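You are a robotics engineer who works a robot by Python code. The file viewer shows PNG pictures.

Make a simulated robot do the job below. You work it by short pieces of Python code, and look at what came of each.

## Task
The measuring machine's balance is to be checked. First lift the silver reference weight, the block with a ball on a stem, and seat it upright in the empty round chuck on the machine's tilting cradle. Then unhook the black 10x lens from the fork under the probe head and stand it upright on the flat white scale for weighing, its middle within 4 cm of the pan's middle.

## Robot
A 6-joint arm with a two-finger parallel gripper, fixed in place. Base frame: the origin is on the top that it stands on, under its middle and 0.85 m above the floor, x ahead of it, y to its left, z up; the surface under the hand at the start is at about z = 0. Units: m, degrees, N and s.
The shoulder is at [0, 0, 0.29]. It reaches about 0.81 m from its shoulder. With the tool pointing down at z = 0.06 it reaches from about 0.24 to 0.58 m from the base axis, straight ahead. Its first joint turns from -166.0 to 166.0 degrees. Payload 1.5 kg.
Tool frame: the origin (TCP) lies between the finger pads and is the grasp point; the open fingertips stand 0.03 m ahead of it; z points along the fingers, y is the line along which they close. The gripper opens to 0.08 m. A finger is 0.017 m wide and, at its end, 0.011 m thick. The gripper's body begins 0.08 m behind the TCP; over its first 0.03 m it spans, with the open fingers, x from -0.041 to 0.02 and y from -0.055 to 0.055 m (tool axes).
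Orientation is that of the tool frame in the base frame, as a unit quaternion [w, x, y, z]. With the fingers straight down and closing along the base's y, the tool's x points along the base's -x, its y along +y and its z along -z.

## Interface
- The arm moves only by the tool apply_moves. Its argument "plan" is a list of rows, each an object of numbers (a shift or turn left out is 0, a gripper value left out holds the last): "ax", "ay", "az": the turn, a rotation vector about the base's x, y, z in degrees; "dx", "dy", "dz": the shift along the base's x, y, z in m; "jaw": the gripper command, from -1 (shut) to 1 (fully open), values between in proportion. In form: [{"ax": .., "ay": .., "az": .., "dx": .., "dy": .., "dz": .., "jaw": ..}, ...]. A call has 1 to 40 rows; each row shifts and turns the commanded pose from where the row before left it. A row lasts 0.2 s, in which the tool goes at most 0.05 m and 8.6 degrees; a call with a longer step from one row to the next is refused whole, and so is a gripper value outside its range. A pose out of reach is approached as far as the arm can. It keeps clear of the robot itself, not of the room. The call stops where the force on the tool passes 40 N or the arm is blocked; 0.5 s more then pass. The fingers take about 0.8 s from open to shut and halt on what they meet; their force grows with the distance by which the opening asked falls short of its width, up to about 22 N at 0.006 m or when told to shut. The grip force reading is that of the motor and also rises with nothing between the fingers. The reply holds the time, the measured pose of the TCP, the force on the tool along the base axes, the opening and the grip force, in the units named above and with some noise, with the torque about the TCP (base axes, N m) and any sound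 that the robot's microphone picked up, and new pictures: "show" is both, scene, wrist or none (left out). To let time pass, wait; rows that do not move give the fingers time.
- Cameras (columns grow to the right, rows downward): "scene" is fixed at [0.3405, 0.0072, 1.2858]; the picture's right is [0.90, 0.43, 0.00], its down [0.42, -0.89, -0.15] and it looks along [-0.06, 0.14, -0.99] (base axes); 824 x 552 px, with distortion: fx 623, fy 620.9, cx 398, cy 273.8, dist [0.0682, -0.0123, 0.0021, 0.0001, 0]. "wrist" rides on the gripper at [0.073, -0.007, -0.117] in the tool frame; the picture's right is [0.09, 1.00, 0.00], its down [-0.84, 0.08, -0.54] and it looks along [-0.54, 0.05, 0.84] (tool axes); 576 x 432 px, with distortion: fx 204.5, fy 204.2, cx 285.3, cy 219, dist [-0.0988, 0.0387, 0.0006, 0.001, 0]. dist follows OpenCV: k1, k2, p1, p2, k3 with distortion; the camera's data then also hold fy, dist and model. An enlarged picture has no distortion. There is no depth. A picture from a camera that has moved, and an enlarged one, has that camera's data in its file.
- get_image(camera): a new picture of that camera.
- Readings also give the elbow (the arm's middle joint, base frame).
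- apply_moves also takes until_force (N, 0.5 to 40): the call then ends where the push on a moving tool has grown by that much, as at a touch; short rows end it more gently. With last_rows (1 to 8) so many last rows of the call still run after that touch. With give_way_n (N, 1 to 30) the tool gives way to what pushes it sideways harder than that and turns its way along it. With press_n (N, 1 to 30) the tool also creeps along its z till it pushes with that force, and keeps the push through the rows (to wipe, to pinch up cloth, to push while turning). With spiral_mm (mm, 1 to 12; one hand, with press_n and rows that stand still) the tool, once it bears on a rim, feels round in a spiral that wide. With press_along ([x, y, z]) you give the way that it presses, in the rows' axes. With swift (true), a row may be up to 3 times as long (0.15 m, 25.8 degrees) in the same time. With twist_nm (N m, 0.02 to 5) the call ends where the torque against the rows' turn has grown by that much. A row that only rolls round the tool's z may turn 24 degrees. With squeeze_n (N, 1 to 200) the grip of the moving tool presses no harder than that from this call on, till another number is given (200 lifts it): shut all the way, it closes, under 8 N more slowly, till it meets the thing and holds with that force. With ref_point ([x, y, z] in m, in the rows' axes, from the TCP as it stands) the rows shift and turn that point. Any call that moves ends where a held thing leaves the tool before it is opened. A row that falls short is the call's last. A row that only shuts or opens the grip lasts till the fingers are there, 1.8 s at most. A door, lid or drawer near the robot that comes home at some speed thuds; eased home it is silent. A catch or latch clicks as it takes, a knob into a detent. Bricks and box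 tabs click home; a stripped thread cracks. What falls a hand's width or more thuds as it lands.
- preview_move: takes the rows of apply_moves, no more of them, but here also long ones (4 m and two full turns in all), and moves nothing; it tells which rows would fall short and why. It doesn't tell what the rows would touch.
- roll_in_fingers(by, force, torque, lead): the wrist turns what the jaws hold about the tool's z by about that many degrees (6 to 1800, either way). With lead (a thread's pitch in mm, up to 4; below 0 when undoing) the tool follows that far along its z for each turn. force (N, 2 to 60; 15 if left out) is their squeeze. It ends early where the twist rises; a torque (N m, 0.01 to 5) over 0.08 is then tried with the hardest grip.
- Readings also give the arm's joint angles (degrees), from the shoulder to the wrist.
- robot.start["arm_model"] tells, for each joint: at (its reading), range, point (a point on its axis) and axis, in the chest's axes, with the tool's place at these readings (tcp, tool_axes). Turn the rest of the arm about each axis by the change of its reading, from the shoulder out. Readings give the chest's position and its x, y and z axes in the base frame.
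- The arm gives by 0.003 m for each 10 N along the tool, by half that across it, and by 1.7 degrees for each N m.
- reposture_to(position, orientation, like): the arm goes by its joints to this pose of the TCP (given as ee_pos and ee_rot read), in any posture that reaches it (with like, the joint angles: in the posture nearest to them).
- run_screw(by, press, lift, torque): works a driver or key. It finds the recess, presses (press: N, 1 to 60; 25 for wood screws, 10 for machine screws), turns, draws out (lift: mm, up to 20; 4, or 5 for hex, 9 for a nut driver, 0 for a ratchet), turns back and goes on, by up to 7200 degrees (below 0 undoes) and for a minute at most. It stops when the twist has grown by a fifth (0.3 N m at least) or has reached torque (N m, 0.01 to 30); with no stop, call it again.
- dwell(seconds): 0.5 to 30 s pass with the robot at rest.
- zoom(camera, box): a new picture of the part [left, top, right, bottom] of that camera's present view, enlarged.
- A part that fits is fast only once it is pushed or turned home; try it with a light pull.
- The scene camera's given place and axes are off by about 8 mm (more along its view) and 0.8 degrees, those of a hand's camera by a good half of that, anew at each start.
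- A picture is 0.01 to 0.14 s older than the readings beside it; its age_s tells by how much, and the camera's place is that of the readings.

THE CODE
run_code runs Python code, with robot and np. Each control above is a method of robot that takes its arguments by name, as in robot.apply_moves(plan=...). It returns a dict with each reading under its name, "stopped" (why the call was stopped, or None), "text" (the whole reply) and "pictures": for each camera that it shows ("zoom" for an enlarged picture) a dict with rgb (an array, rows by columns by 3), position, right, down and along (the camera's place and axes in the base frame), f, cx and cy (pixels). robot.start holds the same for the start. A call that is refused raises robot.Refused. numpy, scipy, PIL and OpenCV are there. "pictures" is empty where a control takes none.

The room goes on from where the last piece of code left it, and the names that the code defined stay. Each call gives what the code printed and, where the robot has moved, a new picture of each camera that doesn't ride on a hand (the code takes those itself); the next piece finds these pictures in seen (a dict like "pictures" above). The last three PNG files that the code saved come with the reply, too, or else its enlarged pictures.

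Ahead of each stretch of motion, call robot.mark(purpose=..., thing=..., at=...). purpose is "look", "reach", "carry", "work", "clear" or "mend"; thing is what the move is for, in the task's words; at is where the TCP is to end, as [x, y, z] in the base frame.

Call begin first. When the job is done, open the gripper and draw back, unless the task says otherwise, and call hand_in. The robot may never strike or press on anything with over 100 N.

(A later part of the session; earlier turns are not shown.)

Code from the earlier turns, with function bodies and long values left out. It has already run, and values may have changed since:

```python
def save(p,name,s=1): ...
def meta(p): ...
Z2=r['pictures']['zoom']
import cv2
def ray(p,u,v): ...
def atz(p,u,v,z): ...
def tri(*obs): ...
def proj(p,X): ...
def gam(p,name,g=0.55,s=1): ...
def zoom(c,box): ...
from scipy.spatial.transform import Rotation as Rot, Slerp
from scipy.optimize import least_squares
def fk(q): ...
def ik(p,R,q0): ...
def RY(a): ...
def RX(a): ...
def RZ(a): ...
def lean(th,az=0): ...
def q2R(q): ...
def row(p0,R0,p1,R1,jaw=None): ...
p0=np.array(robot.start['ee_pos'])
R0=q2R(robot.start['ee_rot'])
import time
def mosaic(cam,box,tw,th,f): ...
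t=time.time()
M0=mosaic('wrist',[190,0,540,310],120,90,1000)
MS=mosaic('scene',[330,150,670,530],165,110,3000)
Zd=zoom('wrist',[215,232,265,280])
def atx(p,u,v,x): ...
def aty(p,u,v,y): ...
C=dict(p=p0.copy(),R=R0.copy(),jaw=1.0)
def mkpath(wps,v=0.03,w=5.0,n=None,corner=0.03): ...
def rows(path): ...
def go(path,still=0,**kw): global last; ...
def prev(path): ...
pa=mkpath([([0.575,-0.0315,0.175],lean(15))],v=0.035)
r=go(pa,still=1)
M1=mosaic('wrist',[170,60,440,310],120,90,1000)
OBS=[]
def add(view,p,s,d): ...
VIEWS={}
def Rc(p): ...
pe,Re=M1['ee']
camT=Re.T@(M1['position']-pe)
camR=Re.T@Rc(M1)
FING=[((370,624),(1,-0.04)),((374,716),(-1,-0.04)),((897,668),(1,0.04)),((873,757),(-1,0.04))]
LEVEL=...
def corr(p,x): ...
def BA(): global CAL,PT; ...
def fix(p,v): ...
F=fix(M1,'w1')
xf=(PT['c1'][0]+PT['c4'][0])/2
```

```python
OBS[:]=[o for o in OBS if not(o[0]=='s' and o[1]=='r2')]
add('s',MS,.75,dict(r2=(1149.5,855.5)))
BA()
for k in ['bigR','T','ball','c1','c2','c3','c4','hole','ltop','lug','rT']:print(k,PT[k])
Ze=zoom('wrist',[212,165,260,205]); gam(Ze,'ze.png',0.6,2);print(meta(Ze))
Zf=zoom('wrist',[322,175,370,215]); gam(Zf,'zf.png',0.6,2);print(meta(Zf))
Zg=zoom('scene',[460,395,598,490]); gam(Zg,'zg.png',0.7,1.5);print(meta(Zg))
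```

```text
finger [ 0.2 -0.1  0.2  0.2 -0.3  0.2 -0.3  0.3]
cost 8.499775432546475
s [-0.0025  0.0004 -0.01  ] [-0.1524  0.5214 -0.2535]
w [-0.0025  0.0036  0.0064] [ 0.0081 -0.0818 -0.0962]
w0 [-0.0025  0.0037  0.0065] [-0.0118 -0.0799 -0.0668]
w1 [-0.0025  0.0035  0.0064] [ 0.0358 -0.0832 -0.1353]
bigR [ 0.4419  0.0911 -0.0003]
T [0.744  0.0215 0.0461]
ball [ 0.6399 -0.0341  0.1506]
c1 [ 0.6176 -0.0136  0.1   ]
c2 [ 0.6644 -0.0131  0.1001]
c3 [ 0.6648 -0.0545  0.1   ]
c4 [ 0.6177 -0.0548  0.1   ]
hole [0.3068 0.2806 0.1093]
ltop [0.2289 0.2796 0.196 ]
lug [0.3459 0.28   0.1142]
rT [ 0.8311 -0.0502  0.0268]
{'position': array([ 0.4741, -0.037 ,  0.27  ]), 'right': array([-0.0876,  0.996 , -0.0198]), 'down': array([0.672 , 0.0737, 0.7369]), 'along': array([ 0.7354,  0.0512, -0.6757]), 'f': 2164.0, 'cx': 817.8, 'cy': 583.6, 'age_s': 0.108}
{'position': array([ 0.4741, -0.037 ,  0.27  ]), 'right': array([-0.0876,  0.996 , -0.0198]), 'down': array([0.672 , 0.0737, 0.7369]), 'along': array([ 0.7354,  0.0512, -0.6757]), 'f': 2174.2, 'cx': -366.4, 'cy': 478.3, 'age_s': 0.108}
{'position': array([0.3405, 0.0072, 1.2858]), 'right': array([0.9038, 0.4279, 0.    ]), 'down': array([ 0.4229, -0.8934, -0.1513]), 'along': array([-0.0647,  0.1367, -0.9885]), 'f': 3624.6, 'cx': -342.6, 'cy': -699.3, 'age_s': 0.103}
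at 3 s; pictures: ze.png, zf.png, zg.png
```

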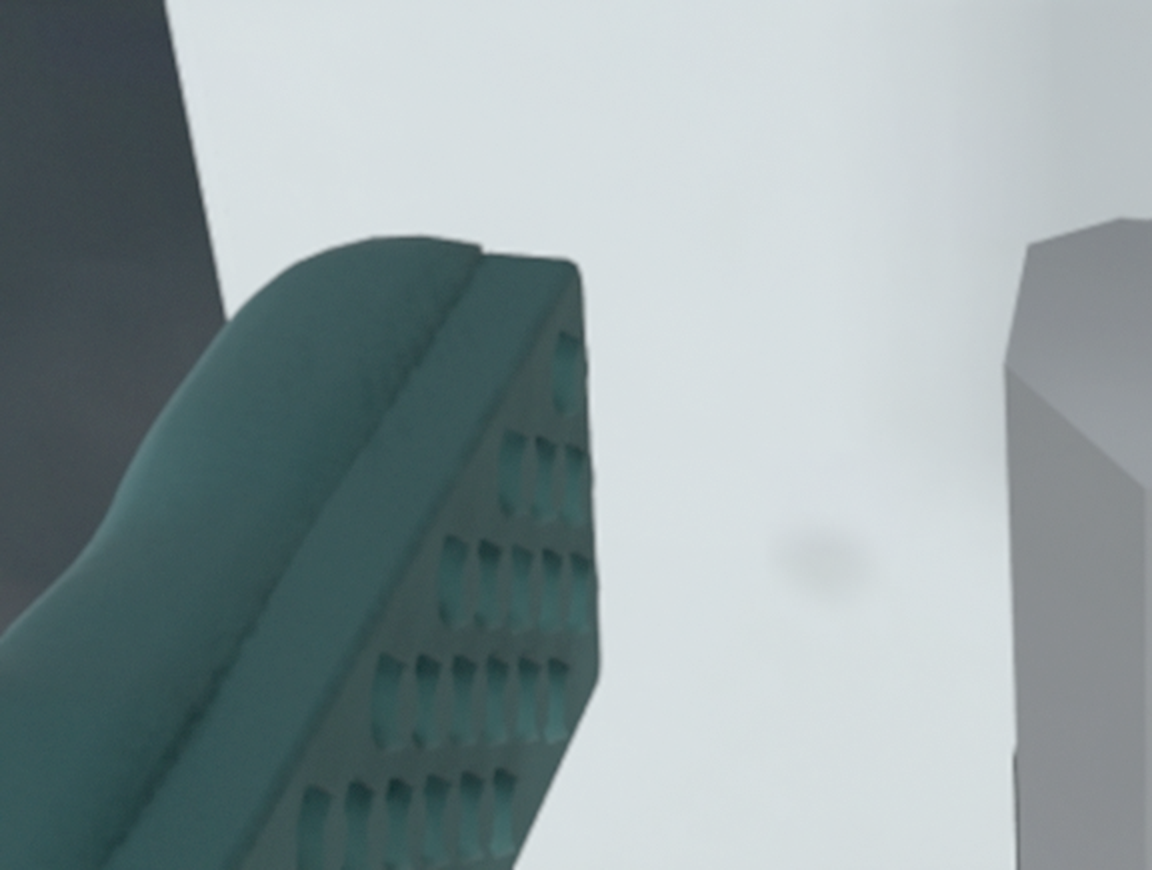

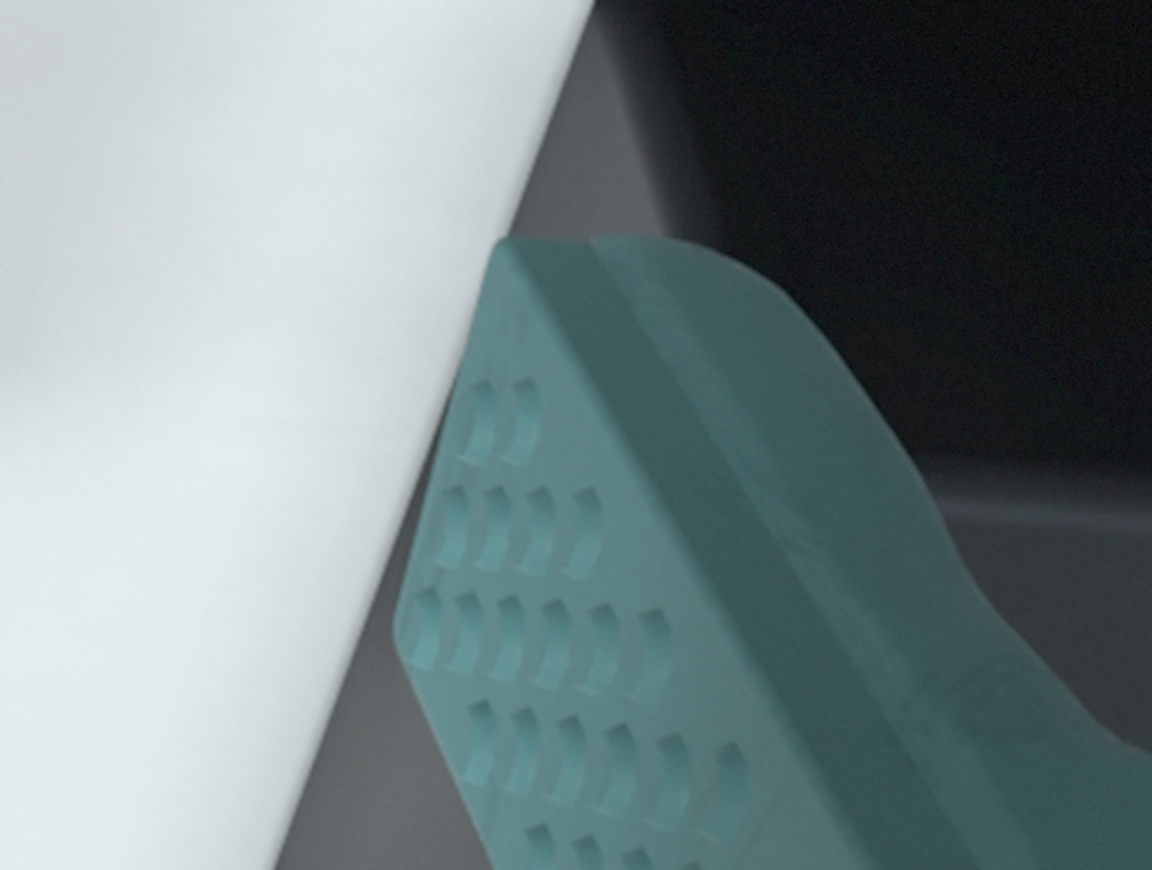

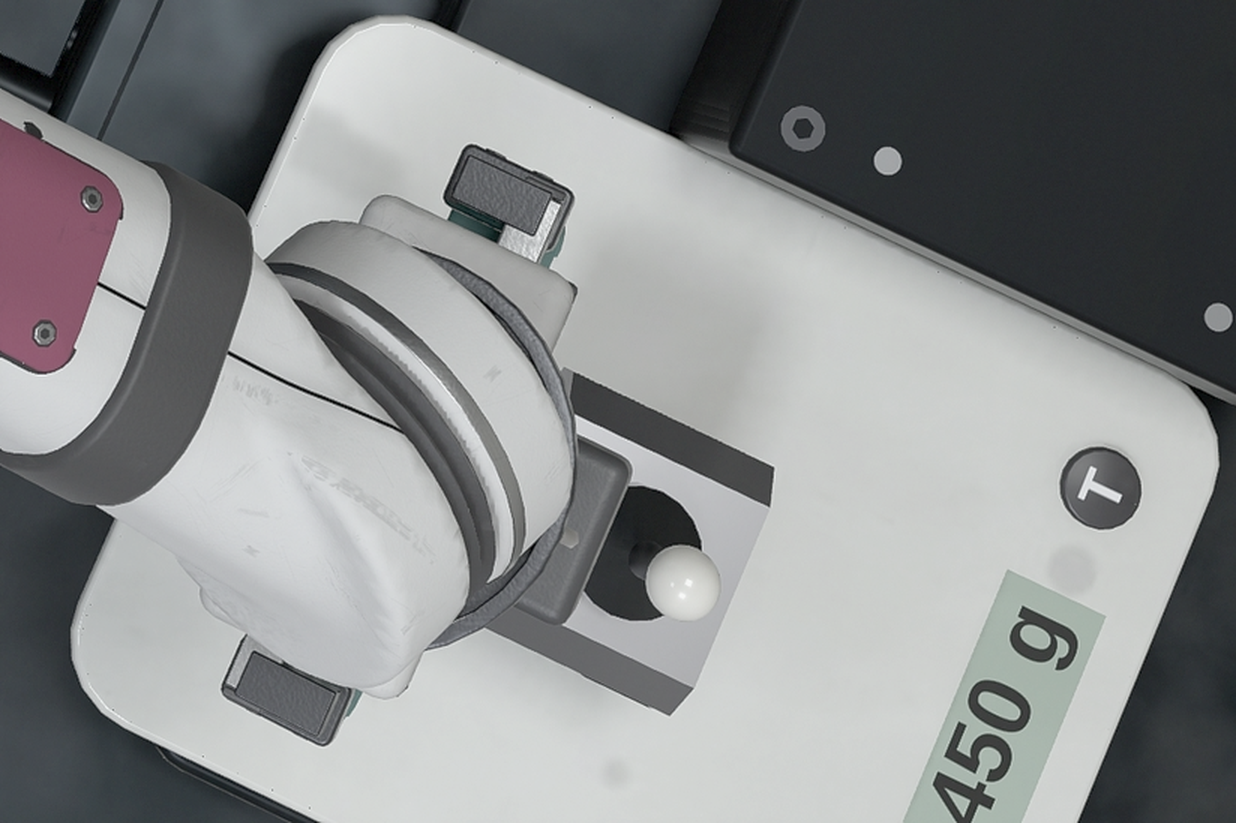

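```python
G=np.array([0.6342,-0.0345,0.105])
pa=mkpath([(G+[-0.012,0,0.028],lean(18)),(G,lean(18))],v=0.022,corner=0.02);prev(pa)
robot.mark(purpose='reach',thing='silver reference weight',at=G.tolist())
r=go(pa,still=1)
M2=mosaic('wrist',[190,100,420,310],120,90,1000);M2['ee']=(np.array(r['ee_pos']),q2R(r['ee_rot']))
gam(M2,'m2.png',0.7,1)
F=fix(M2,'w')
for k in ['ss','c1','c2','c3','c4','ball','T']:print(k,proj(F,PT[k]))
```

```text
8 every row is in reach
t: 5.2
ee_pos: [0.6335, -0.0355, 0.1049]
ee_rot: [0.155, 0.0, 0.988, -0.001]
ft_force: [-0.6, 0.1, -1.2]
wrist_torque: [0.01, -0.05, -0.02]
opening: 0.08
grasp_force: 0.1
joint angles: [3.5, 67.9, 0.0, 39.7, -16.2, 64.0, -21.4]
elbow: [0.292, -0.0153, 0.3778]
joints allow a turn about the tool's z of: [190.0, -150.0]
chest position: [0.0012, -0.0006, 0.2901]
chest axes: [[1.0, 0.0, 0.0], [0.0, 1.0, 0.0], [0.0, 0.0, 1.0]]
ss [[544.1597 404.2371]]
c1 [[709.5527 484.7246]]
c2 [[637.8297 700.5563]]
c3 [[378.0061 681.2201]]
c4 [[374.3207 455.2904]]
ball [[516.9558 944.4097]]
T [[697.7746 713.6903]]
at 5 s; pictures: scene, m2.png
```

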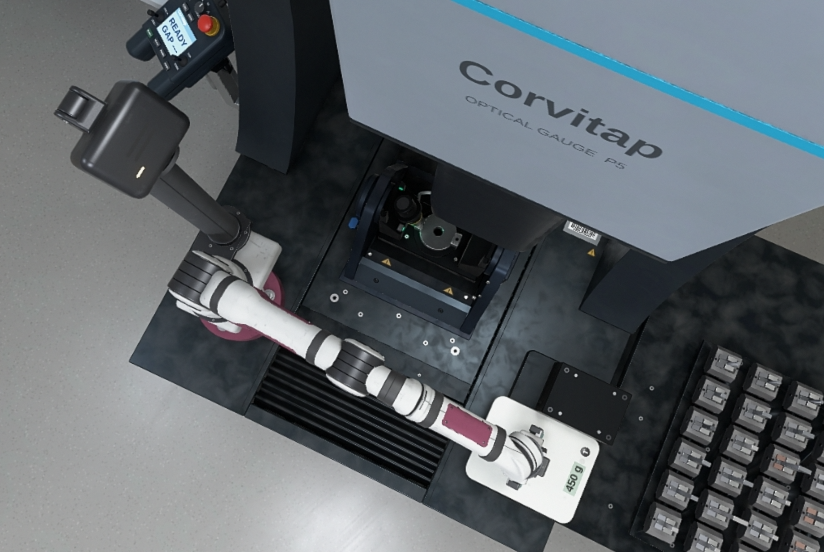

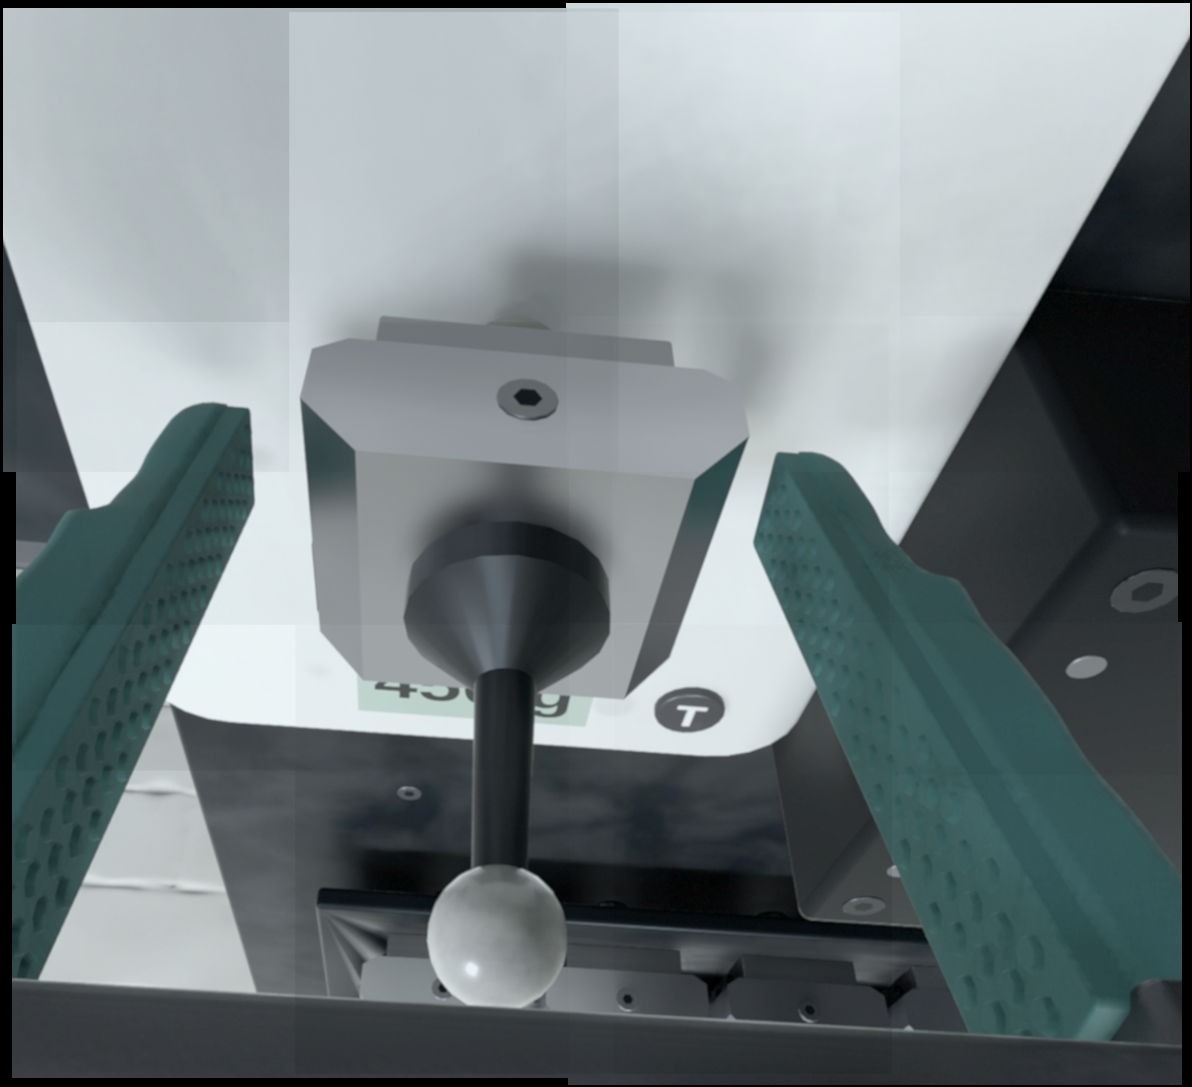

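```python
def recmd(p,pc,Rc_,w=0.75):
    # blend measured camera pose with that from the commanded tool pose
    o=pc+Rc_@camT;R=Rc_@camR
    if 'raw' not in p:p['raw']=(p['position'].copy(),Rc(p))
    o0,R0_=p['raw'];print('meas-cmd',o0-o,Rot.from_matrix(R0_@R.T).as_rotvec(degrees=True))
    R=Slerp([0,1],Rot.from_matrix([R0_,R]))(w).as_matrix()
    p.update(position=w*o+(1-w)*o0,right=R[:,0],down=R[:,1],along=R[:,2]);p['cmd']=(pc.copy(),Rc_.copy())
ts=[];Rs_=[]
for m in (M0,M1,M2):
    pe,Re=m['ee'];ts.append(Re.T@(m['position']-pe));Rs_.append(Re.T@Rc(m));print(ts[-1],Rot.from_matrix(Rs_[-1]@camR.T).as_rotvec(degrees=True))
camT=np.mean(ts,0);camR=Rot.from_matrix(Rs_).mean().as_matrix()
recmd(M1,np.array([0.575,-0.0315,0.175]),lean(15),0.0);recmd(M2,G,lean(18),0.0)
add('w2',M2,1,dict(ss=(527.5,398),c1=(694,479),c2=(626,698),c3=(362,680),c4=(355,450),ball=(497,937),T=(690,710),rT=(409,793),b4=(1086.5,667),b6=(863.5,906),b3=(1147,591)))
import inspect
def tool_pose_of(p,obs,model):
    o=camT+camR@CAL['w'][:3];R=camR@Rot.from_rotvec(CAL['w'][3:]).as_matrix()
    def f(x):
        Q=Rot.from_rotvec(x[3:]).as_matrix()@lean(18).T;r=[]
        for k,(u,v) in obs.items():
            d=R.T@(Q@model[k]+x[:3]-o);r+=[d[0]/d[2]*p['f']+p['cx']-u,d[1]/d[2]*p['f']+p['cy']-v]
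        return np.array(r)
    s=least_squares(f,np.zeros(6),x_scale=0.01);print('rms',np.sqrt(np.mean(s.fun**2)))
    return s.x[:3],Rot.from_rotvec(s.x[3:]).as_matrix()@lean(18).T
cen=np.mean([PT[k] for k in('c1','c2','c3','c4')],0);WM={k:PT[k]-cen for k in('c1','c2','c3','c4','ss','ball')};print(WM)
t,Q=tool_pose_of(M2,dict(ss=(527.5,398),c1=(694,479),c2=(626,698),c3=(362,680),c4=(355,450),ball=(497,937)),WM)
print('top centre rel TCP (base axes)',lean(18)@t,Rot.from_matrix(lean(18)@Q).as_rotvec(degrees=True))
for i in range(3):
    r=robot.get_image(camera='wrist');print(r.get('ee_pos'),r['pictures']['wrist']['position'])
```

```text
[ 0.074  -0.007  -0.1173] [0.0007 0.0473 0.0644]
[ 0.0727 -0.0066 -0.1161] [0. 0. 0.]
[ 0.0736 -0.0071 -0.1162] [ 0.0776  0.0163 -0.0274]
meas-cmd [0.0002 0.0014 0.0014] [ 0.2642  0.274  -0.0651]
meas-cmd [-0.0005 -0.001  -0.0002] [-0.1744  0.1631  0.0041]
{'c1': array([-0.0235,  0.0204, -0.    ]), 'c2': array([0.0233, 0.0209, 0.    ]), 'c3': array([ 0.0237, -0.0205, -0.    ]), 'c4': array([-0.0234, -0.0208, -0.    ]), 'ss': array([-0.0248, -0.0003, -0.011 ]), 'ball': array([-0.0012, -0.0001,  0.0506])}
rms 1.0812645097787337
top centre rel TCP (base axes) [ 0.0072 -0.0005 -0.0045] [ 0.1698 -0.827   0.0237]
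None [ 0.5278 -0.0424  0.193 ]
None [ 0.5278 -0.0424  0.193 ]
None [ 0.5278 -0.0424  0.193 ]
at 5 s; pictures: none, as the robot has not moved
```

```python
r=go([(C['p'],C['R'],-1)])
if 0.05<r['opening']<0.062:
    robot.mark(purpose='carry',thing='silver reference weight',at=[0.2996,0.2806,0.146])
    pa=mkpath([(G+[-0.004,0,0.03],lean(18)),(G+[-0.04,0.002,0.08],lean(18))],v=0.022,corner=0.02);prev(pa)
    r=go(pa,still=2)
    M3=mosaic('wrist',[190,100,420,310],120,90,1000);M3['ee']=(np.array(r['ee_pos']),q2R(r['ee_rot']));recmd(M3,C['p'],C['R'],0)
    gam(M3,'m3.png',0.7,1)
```

```text
t: 6.4
ee_pos: [0.6335, -0.0355, 0.1051]
ee_rot: [0.156, 0.001, 0.988, -0.002]
ft_force: [0.5, 0.1, -0.2]
mean force: [0.09, -0.09, 0.22]
wrist_torque: [-0.04, -0.02, 0.01]
opening: 0.057
grasp_force: 22.0
joint angles: [3.5, 67.9, 0.0, 39.8, -16.2, 63.9, -21.3]
elbow: [0.292, -0.0153, 0.3778]
joints allow a turn about the tool's z of: [190.0, -150.0]
chest position: [0.0012, -0.0006, 0.2901]
chest axes: [[1.0, 0.0, 0.0], [0.0, 1.0, 0.0], [0.0, 0.0, 1.0]]
8 every row is in reach
t: 8.5
ee_pos: [0.5913, -0.0319, 0.1873]
ee_rot: [0.155, 0.001, 0.988, -0.002]
ft_force: [-0.1, 0.2, -4.7]
mean force: [-0.34, 0.09, -4.77]
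wrist_torque: [0.01, 0.08, 0.0]
opening: 0.057
grasp_force: 21.4
joint angles: [3.4, 50.0, 0.0, 58.1, -16.1, 63.3, -21.0]
elbow: [0.251, -0.0121, 0.4583]
joints allow a turn about the tool's z of: [190.0, -150.0]
chest position: [0.0012, -0.0006, 0.2901]
chest axes: [[1.0, 0.0, -0.0001], [0.0, 1.0, 0.0], [0.0001, 0.0, 1.0]]
meas-cmd [-0.0011  0.0014  0.0018] [-0.0802  0.206  -0.0077]
at 9 s; pictures: scene, m3.png
```

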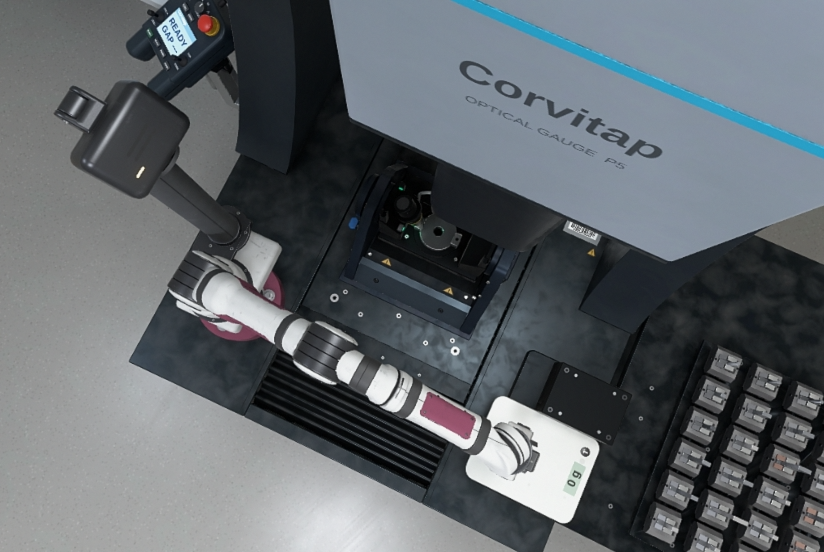

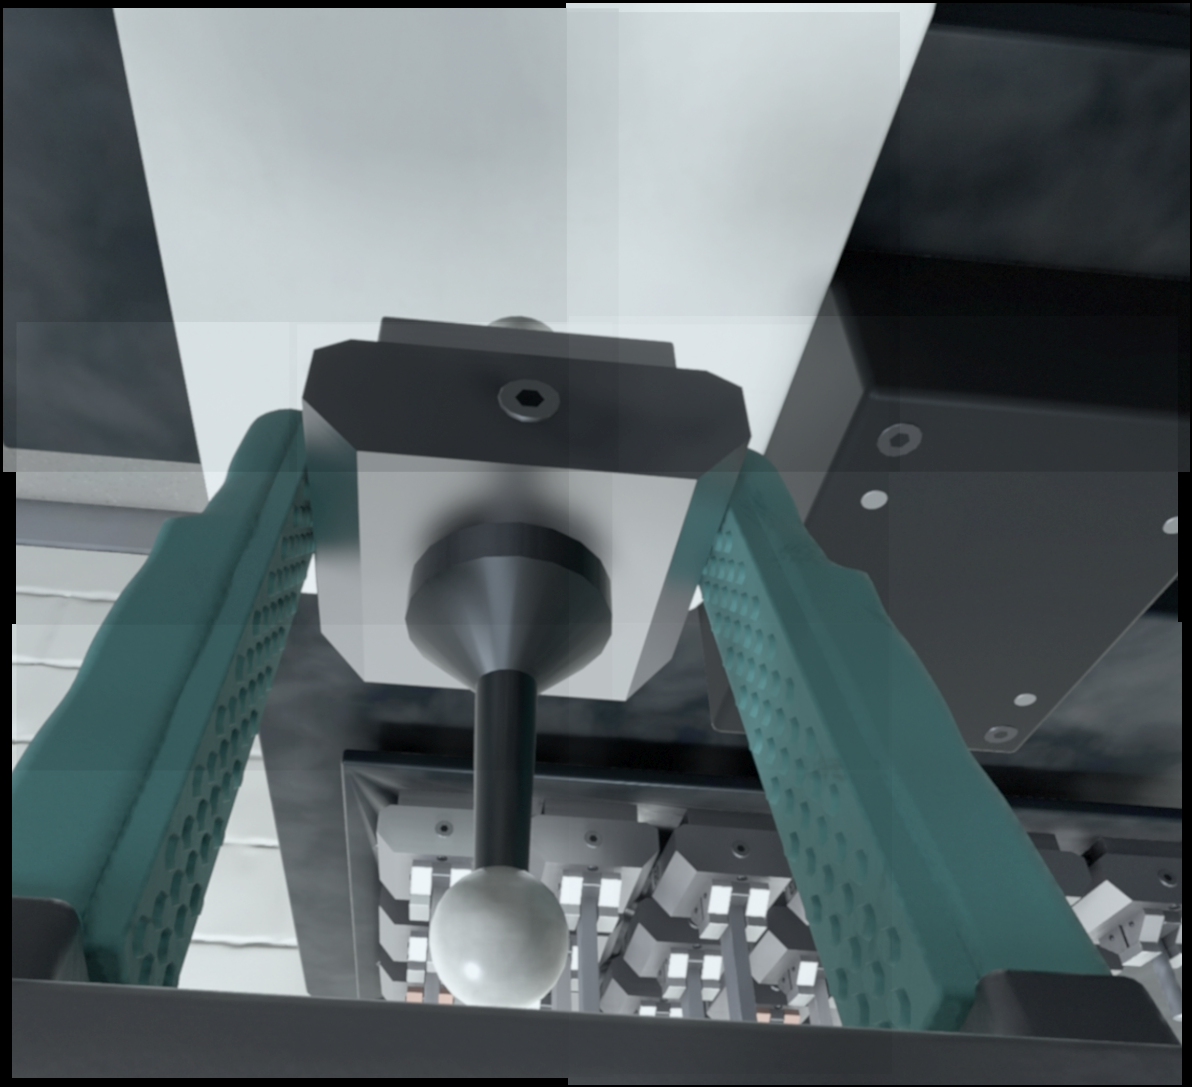

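```python
add('w3',M3,1,dict(b1=(899,440),b2=(874,499.5),b7=(1025,699.5)))
pa=mkpath([([0.35,0.06,0.205],lean(18)),([0.303,0.18,0.205],lean(18))],v=0.032,corner=0.09);prev(pa)
r=go(pa,still=2)
M4=mosaic('wrist',[230,10,540,300],120,90,1000);M4['ee']=(np.array(r['ee_pos']),q2R(r['ee_rot']));recmd(M4,C['p'],C['R'],0)
gam(M4,'m4.png',0.55,1)
Zh=zoom('scene',[300,170,510,340]); gam(Zh,'zh.png',0.6,1.5)
F=fix(M4,'w')
for k in ['hole','lug','s1','s3','led','ltop','scL','scR']:print(k,proj(F,PT[k]))
```

```text
16 every row is in reach
t: 10.5
ee_pos: [0.4242, 0.0332, 0.1984]
ee_rot: [0.159, 0.001, 0.987, 0.0]
ft_force: [0.6, 0.3, 0.3]
wrist_torque: [0.0, 0.04, 0.0]
opening: 0.0
grasp_force: 17.6
joint angles: [-5.5, 17.8, 0.0, 111.6, -13.0, 37.6, -1.6]
elbow: [0.1209, 0.0119, 0.5678]
joints allow a turn about the tool's z of: [170.0, -170.0]
chest position: [0.0012, -0.0006, 0.2901]
chest axes: [[1.0, 0.0, 0.0], [0.0, 1.0, 0.0], [0.0, 0.0, 1.0]]
heard: thud
stopped in row 8: the held thing left the tool; the commanded pose is now the measured one
meas-cmd [0.0008 0.0006 0.0008] [ 0.0727 -0.0678  0.0347]
hole [[2729.6339 -105.9895]]
lug [[2208.9303  345.5638]]
s1 [[ 3168.1515 -1163.714 ]]
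s3 [[1677.1661  374.0153]]
led [[-47903.2521  23244.9792]]
ltop [[-36587.9854  16535.9636]]
scL [[ 3485.9465 -3233.6171]]
scR [[1061.9844  575.5144]]
at 11 s; pictures: scene, m4.png, zh.png
```

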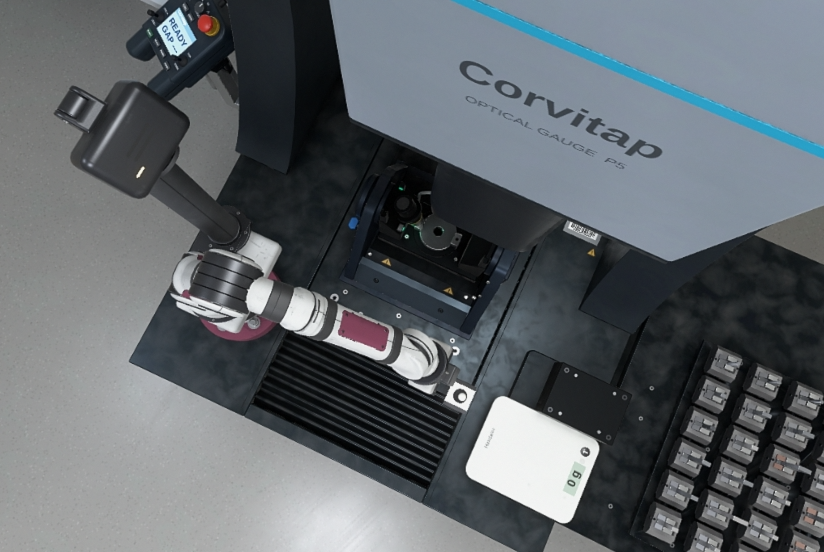

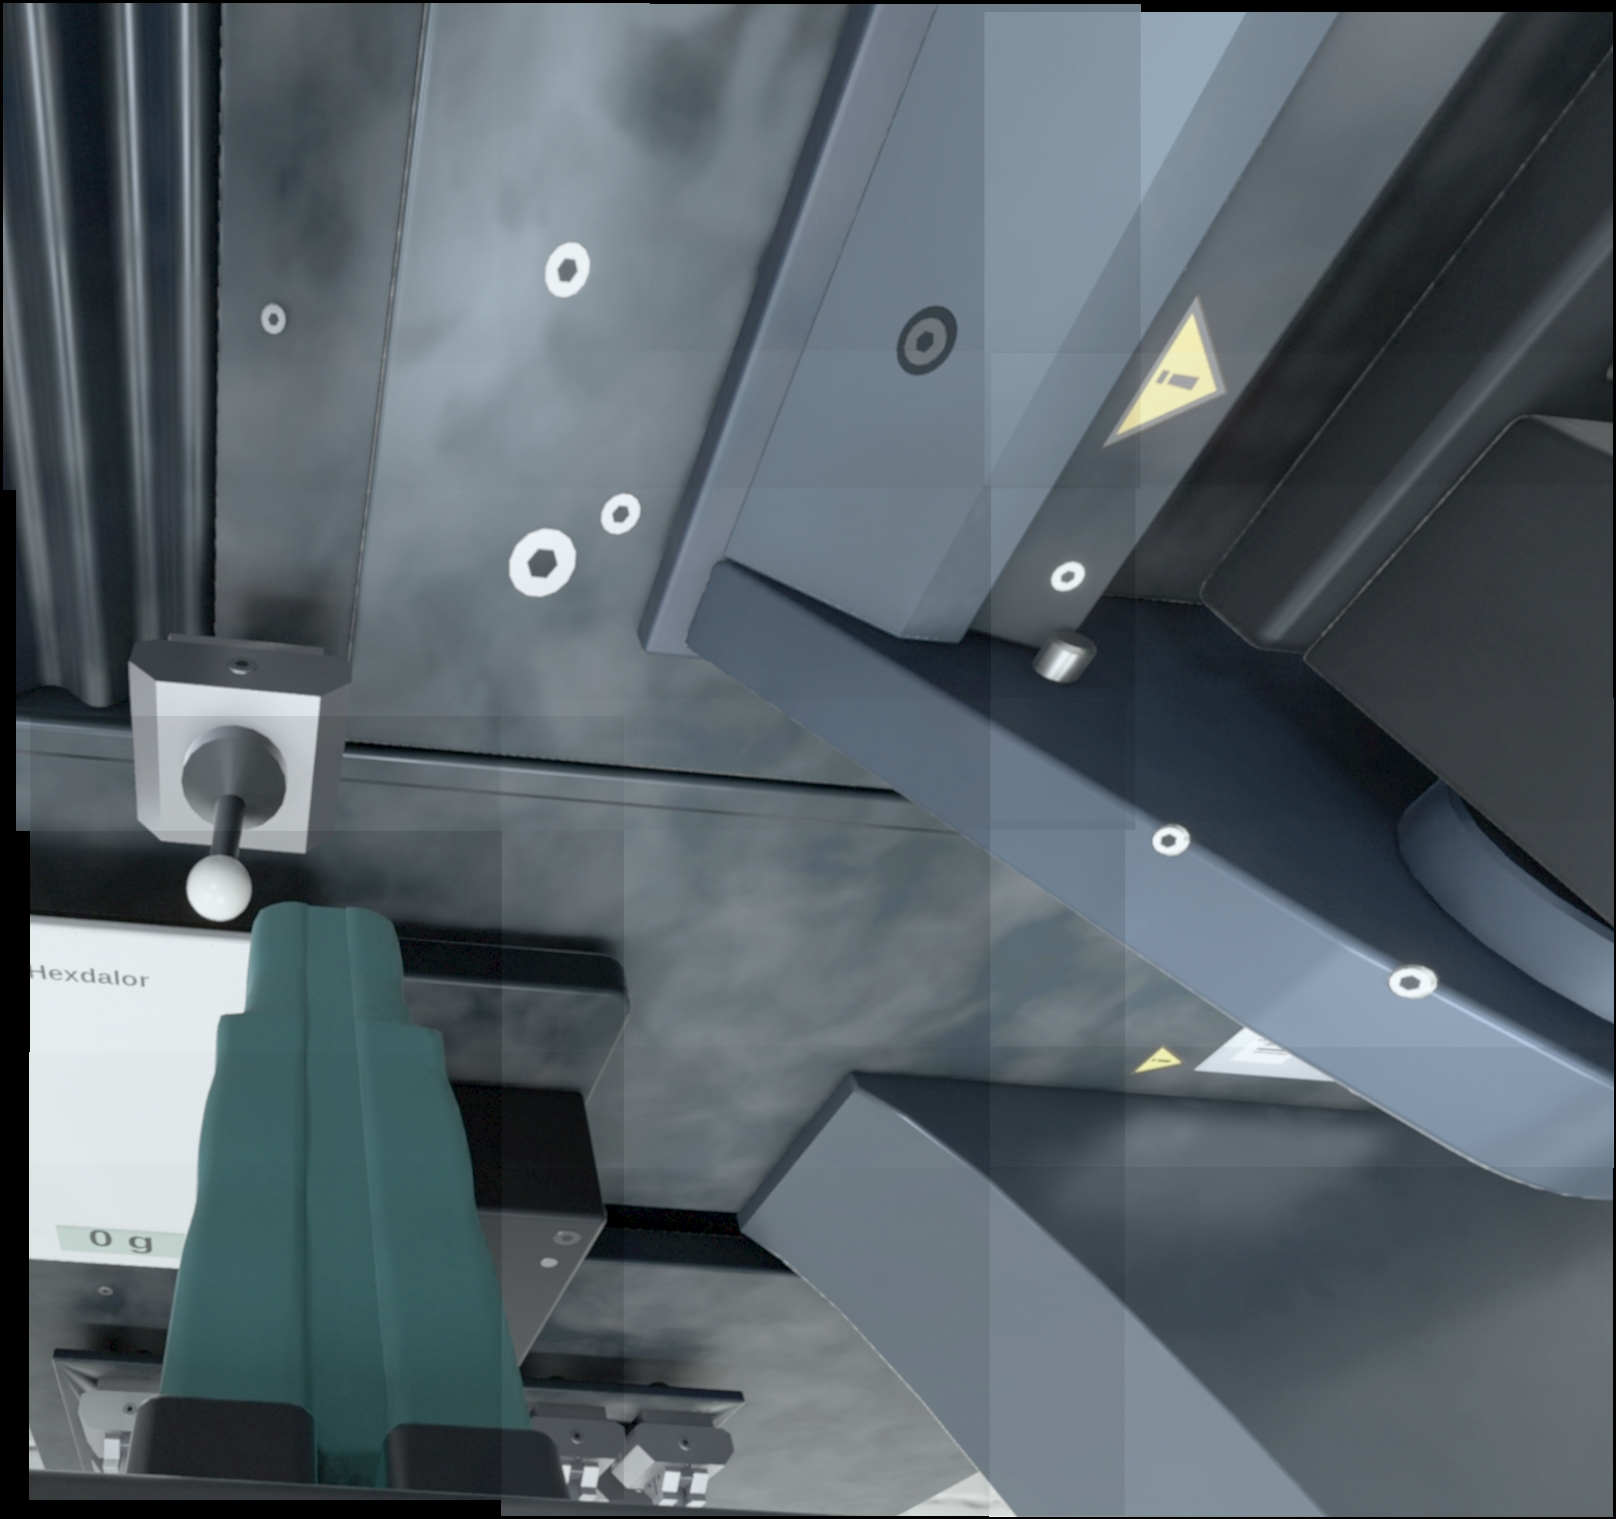

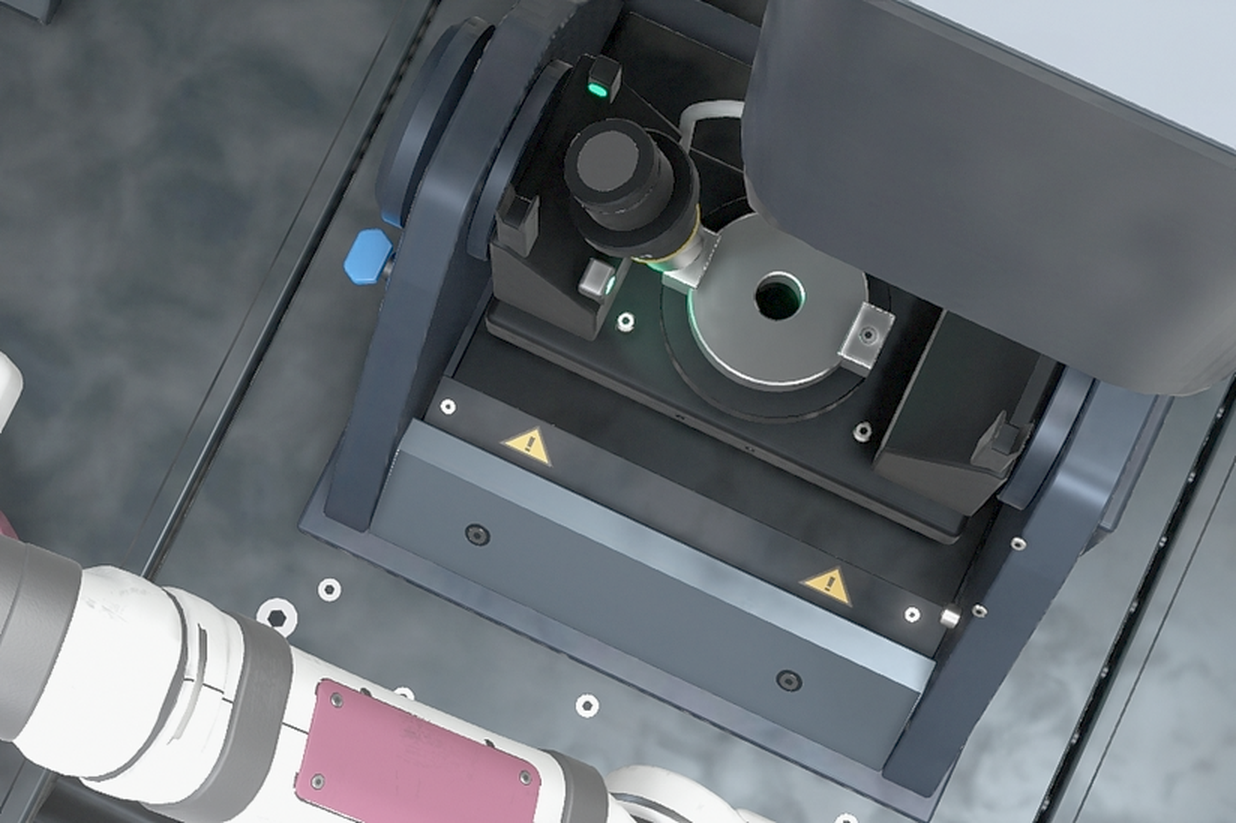

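```python
Zi=zoom('scene',[410,350,520,430]); gam(Zi,'zi.png',0.6,1.5)
Zj=zoom('wrist',[225,115,315,195]); gam(Zj,'zj.png',0.6,2)
add('w4',M4,1,dict(S4=(273.5,319),bigR=(542.5,563),smR=(620.5,514),scR=(1067.5,576.5),dkR=(926,340.5),midR=(567.5,270),b3=(566,1237),b4=(548.5,1263),rT=(105,1291),sup1=(1170,840),sup2=(1412,982),
  nball=(219,888),nss=(241,665.5),n1=(320,697),n2=(305,852),n3=(161,840),n4=(156,682)))
add('s',Zh,1.5,dict(dkR=(789.5,680.5),midR=(587.5,705.5),sup1=(979.5,611),sup2=(1018.5,544)))
add('w0',M0,.75,dict(dkR=(532,616),midR=(412.5,594.5),sup1=(692.5,805)))
```

```text
at 11 s; pictures: zi.png, zj.png
```

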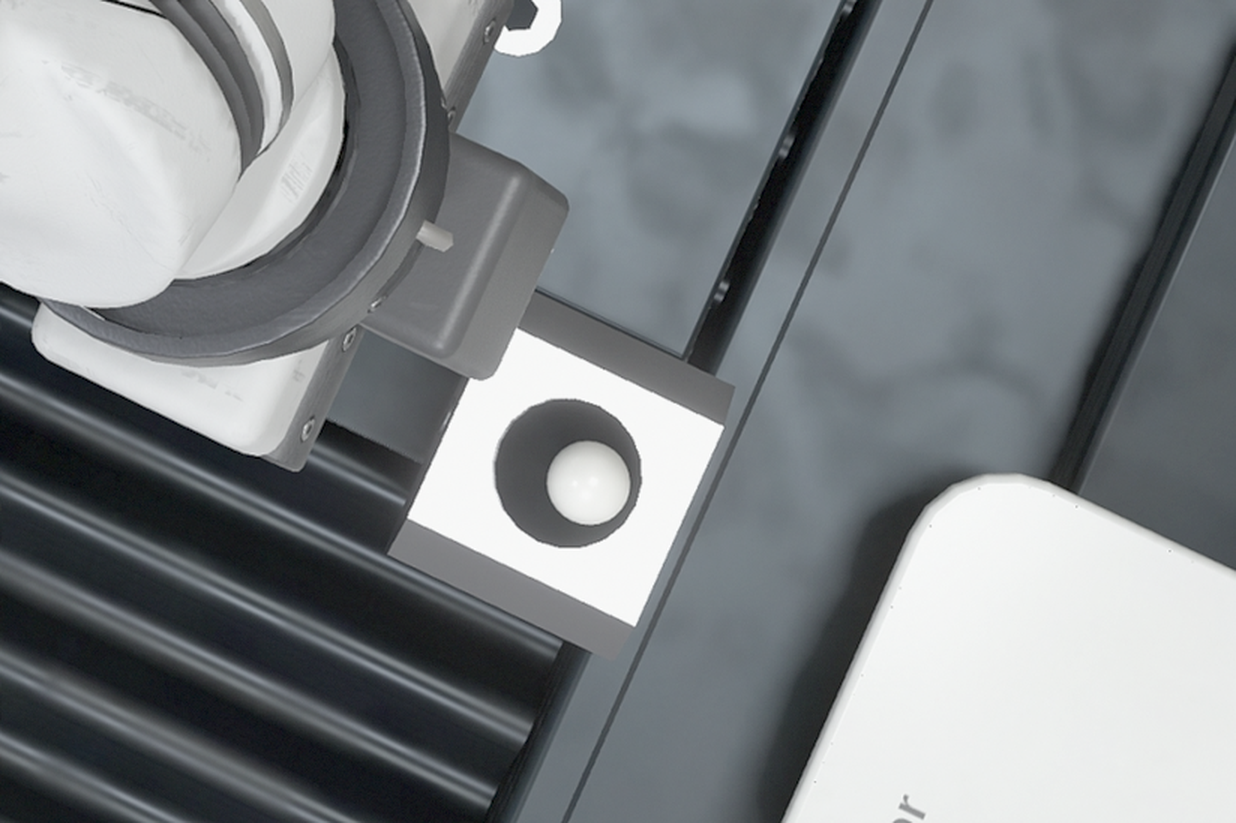

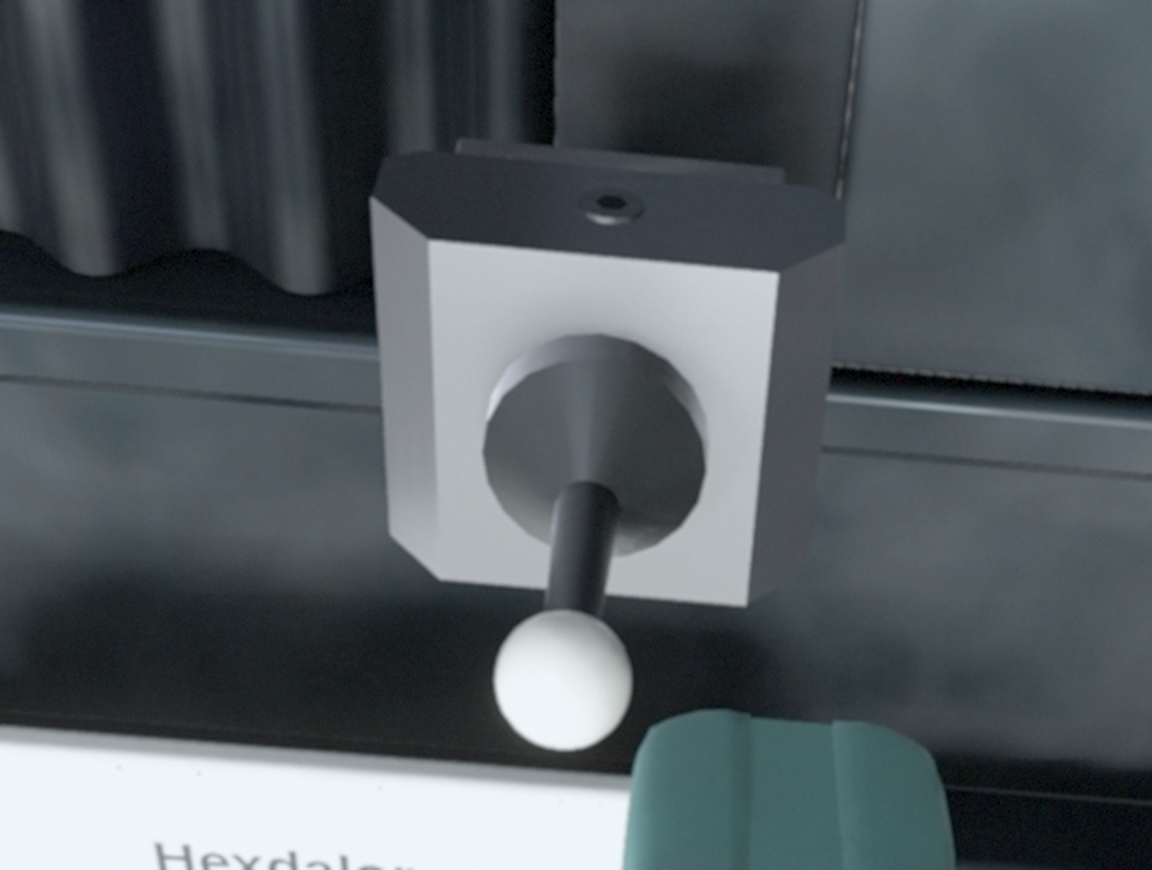

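```python
add('s',Zi,1.5,dict(nball=(588.5,482.5),n2=(723,427),n3=(634,626),n4=(409,518),n1=(518,328)))
def BA(sp=0.001):
    global CAL,PT
    from scipy.sparse import lil_matrix
    vs=[v for v in VIEWS if v!='s']
    names=sorted({k for v,k,_,_ in OBS if len({a for a,b,_,_ in OBS if b==k})>1})
    X0=[tri(*[(VIEWS[v],x*VIEWS[v]['f']+VIEWS[v]['cx'],y*VIEWS[v]['f']+VIEWS[v]['cy']) for v,kk,x,y in OBS if kk==k])[0] for k in names]
    n0=12+6*len(vs)+1;allv=['s']+vs
    ob=[o for o in OBS if o[1] in names];vi=np.array([allv.index(o[0]) for o in ob]);ki=np.array([names.index(o[1]) for o in ob]);xy=np.array([o[2:] for o in ob]);sg=np.where(vi==0,0.0004,0.0012)[:,None]
    Rv=np.array([Rc(VIEWS[v]) for v in allv]);Pv=np.array([VIEWS[v]['position'] for v in allv])
    def f(x,show=False):
        c=np.r_[x[None,:6],x[12:n0-1].reshape(-1,6)+x[6:12]];X=x[n0:].reshape(-1,3)
        o=Pv+np.einsum('vij,vj->vi',Rv,c[:,:3]);R=Rv@Rot.from_rotvec(c[:,3:]).as_matrix()
        d=np.einsum('nji,nj->ni',R[vi],X[ki]-o[vi]);e=(d[:,:2]/d[:,2:]-xy)/sg;r=list(e.ravel())
        if show:
            for a,b in zip(ob,e):
                if np.hypot(*b)>2.5:print('res',a[:2],b.round(1))
        o=camT+camR@x[6:9];R=camR@Rot.from_rotvec(x[9:12]).as_matrix()
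        for (u,v),(sx,y) in FING:
            d=R.T@(np.array([sx*(0.0085+x[n0-1]),y,0.03])-o);r+=[(d[0]/d[2]-(u-M1['cx'])/1000)/0.004,(d[1]/d[2]-(v-M1['cy'])/1000)/0.008]
        r+=list(x[:3]/[0.005,0.005,0.009])+list(x[3:6]/0.009)+list(x[6:9]/0.004)+list(x[9:12]/0.005)+[x[n0-1]/0.002]
        r+=list((x[12:n0-1].reshape(-1,6)/([sp]*3+[0.003]*3)).ravel())
        for g in LEVEL:
            z=np.array([X[names.index(k),2] for k in g if k in names]);r+=list((z-z.mean())/0.0003)
        return np.array(r)
    s=least_squares(f,np.r_[np.zeros(n0),np.ravel(X0)],x_scale=0.003,loss='soft_l1',f_scale=2);f(s.x,True);x=s.x
    CAL={'s':x[:6],'w':x[6:12]}
    for i,v in enumerate(vs):CAL[v]=x[6:12]+x[12+6*i:18+6*i]
    PT=dict(zip(names,x[n0:].reshape(-1,3)));print('cost',s.cost)
    for k,v in CAL.items():
        if k in('s','w'):print(k,v[:3],np.degrees(v[3:]))
        else:print(k,'base err',Rc(VIEWS[k])@(v-CAL['w'])[:3],np.degrees(Rc(VIEWS[k])@(v-CAL['w'])[3:]))
BA()
for k in ['bigR','S4','T','ball','c1','c2','c3','c4','hole','ltop','lug','nball','n1','n2','n3','n4']:print(k,PT[k])
NC=np.mean([PT[k] for k in('n1','n2','n3','n4')],0);print(NC,PT['nball']-NC,PT['ball']-np.mean([PT[k] for k in('c1','c2','c3','c4')],0))
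ex=PT['n2']+PT['n3']-PT['n1']-PT['n4'];ey=PT['n1']+PT['n2']-PT['n3']-PT['n4'];print(ex/np.linalg.norm(ex),ey/np.linalg.norm(ey))
```

```text
res ('w0', 'ball') [-3.6  2.5]
res ('s', 'b3') [2.4 1.6]
res ('s', 'b4') [2.8 1.3]
res ('s', 'ball') [-2.1  1.5]
res ('w1', 'b3') [-6.3 -1.9]
res ('w1', 'b4') [-4.3 -0.1]
res ('w1', 'T') [2.2 2. ]
res ('w1', 'ball') [-3.6  5.3]
res ('w1', 'ss') [ 3.5 -3.3]
res ('w1', 'c1') [5.5 0. ]
res ('w1', 'c2') [2.4 2.4]
res ('w1', 'c4') [-1.1 -2.6]
res ('w2', 'ss') [-2.1  1.7]
res ('w2', 'c1') [-3.9 -0.3]
res ('w2', 'c2') [-3.3 -2.8]
res ('w2', 'c4') [1.3 2.4]
res ('w2', 'ball') [ 4.9 -1.7]
res ('w2', 'T') [-10.   -0.8]
res ('w2', 'rT') [-5.7  0.8]
res ('w2', 'b4') [302.6   0.2]
res ('w2', 'b6') [-12.1 -13.8]
res ('w2', 'b3') [334.8   3.8]
res ('s', 'midR') [ 97.1 109.8]
res ('w0', 'midR') [-4.2  0.6]
res ('w0', 'sup1') [-72.1 -37.6]
cost 2152.072778987277
s [ 0.0007  0.0063 -0.0153] [ 0.2006  0.3827 -0.2628]
w [-0.0027  0.0063  0.0074] [0.8071 0.0863 0.0156]
w0 base err [ 0.0004 -0.      0.0008] [-0.0046 -0.3325  0.0753]
w1 base err [ 0.0011  0.0006 -0.0015] [-0.28    0.0438  0.1256]
w2 base err [-0.0031 -0.0006  0.0033] [1.831  0.7163 0.0938]
w3 base err [-0.0005 -0.0006 -0.0005] [-0.0645  0.0599 -0.03  ]
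w4 base err [ 0.0003  0.0008 -0.0008] [-0.0926  0.0231 -0.107 ]
bigR [ 0.4418  0.0931 -0.004 ]
S4 [ 0.3952  0.016  -0.0082]
T [0.7452 0.0234 0.0422]
ball [ 0.64   -0.0342  0.1512]
c1 [ 0.6181 -0.0117  0.0985]
c2 [ 0.6651 -0.0116  0.0985]
c3 [ 0.6654 -0.054   0.0981]
c4 [ 0.618  -0.0545  0.0981]
hole [0.3064 0.283  0.1082]
ltop [0.2288 0.2814 0.1965]
lug [0.3459 0.2824 0.1129]
nball [0.4825 0.0133 0.0964]
n1 [0.4648 0.0347 0.0361]
n2 [0.5072 0.0346 0.0463]
n3 [ 0.5072 -0.007   0.0465]
n4 [ 0.4601 -0.0073  0.0452]
[0.4848 0.0137 0.0435] [-0.0023 -0.0005  0.0528] [-0.0017 -0.0012  0.0529]
[0.9919 0.0011 0.1274] [ 0.0561  0.9922 -0.1116]
at 11 s; pictures: none, as the robot has not moved
```

```python
ren={('w2','b3'):'b1',('w2','b4'):'b2',('s','midR'):'midC',('w0','sup1'):'xx',('s','n1'):'yy'}
OBS[:]=[(o[0],ren.get(o[:2],o[1]))+o[2:] for o in OBS]
add('w0',M0,.75,dict(midC=(473,465.5)))
BA()
for k in ['bigR','S4','T','ball','c1','c2','c3','c4','hole','ltop','lug','nball','n2','n3','n4','sup1','sup2']:print(k,PT[k])
print(proj(fix(M0,'w0'),[PT['sup1'],PT['sup2']])*.75)
NC=(PT['n2']+PT['n4'])/2;print(NC,PT['nball']-NC,PT['ball']-np.mean([PT[k] for k in('c1','c2','c3','c4')],0))
ex=PT['n3']-PT['n4'];ey=PT['n2']-PT['n3'];print(ex/np.linalg.norm(ex),ey/np.linalg.norm(ey))
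```

```text
cost 12.296630477607593
s [-0.0012  0.0001 -0.0085] [-0.1794  0.5264 -0.1086]
w [-0.0019  0.0043  0.0073] [ 0.0246 -0.2039 -0.0097]
w0 base err [ 0.0004 -0.0001  0.0001] [ 0.0559 -0.0094 -0.0382]
w1 base err [-0.0005 -0.0005  0.0001] [-0.0707  0.038   0.0352]
w2 base err [0.0002 0.0014 0.0001] [0.028  0.01   0.0079]
w3 base err [-0.0001 -0.0002  0.    ] [ 0.002  -0.0137 -0.0025]
w4 base err [ 0.0001 -0.0004 -0.0004] [-0.0662  0.0049 -0.0573]
bigR [ 0.4429  0.0911 -0.0001]
S4 [ 0.3968  0.0149 -0.0053]
T [0.7446 0.0209 0.0457]
ball [ 0.6406 -0.0344  0.1501]
c1 [ 0.6178 -0.0139  0.1003]
c2 [ 0.6646 -0.0135  0.1004]
c3 [ 0.665  -0.055   0.1004]
c4 [ 0.6179 -0.0552  0.1003]
hole [0.3084 0.2806 0.1097]
ltop [0.2307 0.2799 0.1961]
lug [0.3475 0.2799 0.1145]
nball [0.4826 0.0122 0.0985]
n2 [0.5072 0.0331 0.0498]
n3 [ 0.5072 -0.0081  0.0501]
n4 [ 0.4604 -0.0082  0.0483]
sup1 [0.433  0.1971 0.12  ]
sup2 [0.433  0.2211 0.1561]
[[626.2276 769.72  ]
 [693.3575 805.7641]]
[0.4838 0.0124 0.0491] [-0.0013 -0.0003  0.0495] [-0.0007 -0.      0.0497]
[0.9992 0.0021 0.0388] [ 0.0007  1.     -0.0072]
at 11 s; pictures: none, as the robot has not moved
```

```python
cen=np.mean([PT[k] for k in('c1','c2','c3','c4')],0);WM={k:PT[k]-cen for k in('c1','c2','c3','c4','ss','ball')}
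def sh(p,d): q=dict(p);q['position']=p['position']-d;return q
A=[sh(fix(M2,'w2'),cen),sh(fix(M1,'w1'),cen),sh(fix(Zj,'w4'),NC),sh(fix(Zd,'w0'),cen)]
print('plate',tri((A[0],381,316),(A[1],513,599),(A[2],457/2,139/2),(A[3],461/2,185/2)),tri((A[0],672,342),(A[1],689,614),(A[2],783/2,168/2),(A[3],741/2,203/2)))
TH=16
G2=np.array([0.4778,0.0124,0.052])
pa=mkpath([(G2+[-0.022,0,0.06],lean(TH)),(G2,lean(TH))],v=0.016,corner=0.03)
pa=[(a,b,1.0) for a,b,c in pa];prev(pa)
robot.mark(purpose='mend',thing='silver reference weight',at=G2.tolist())
r=go(pa,still=1)
M5=mosaic('wrist',[190,100,420,310],120,90,1000);M5['ee']=(np.array(r['ee_pos']),q2R(r['ee_rot']));recmd(M5,C['p'],C['R'],0)
gam(M5,'m5.png',0.6,1)
```

```text
plate (array([-0.0196, -0.0212, -0.0331]), [0.0002, 0.0001, 0.0001, 0.0001]) (array([-0.0211,  0.0208, -0.0314]), [0.0002, 0.0001, 0.0003, 0.0003])
13 every row is in reach
t: 13.6
ee_pos: [0.4785, 0.0129, 0.0507]
ee_rot: [0.139, 0.0, 0.99, -0.001]
ft_force: [-0.2, -0.6, 0.1]
wrist_torque: [-0.04, 0.01, -0.03]
opening: 0.0794
grasp_force: 0.0
joint angles: [-1.8, 45.1, 0.0, 100.2, -7.5, 21.6, -1.7]
elbow: [0.2344, 0.009, 0.4798]
joints allow a turn about the tool's z of: [170.0, -170.0]
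chest position: [0.0012, -0.0006, 0.2901]
chest axes: [[1.0, 0.0, 0.0], [0.0, 1.0, 0.0], [0.0, 0.0, 1.0]]
meas-cmd [0.0029 0.0009 0.0005] [-0.0635  0.0432 -0.0716]
at 14 s; pictures: scene, m5.png
```

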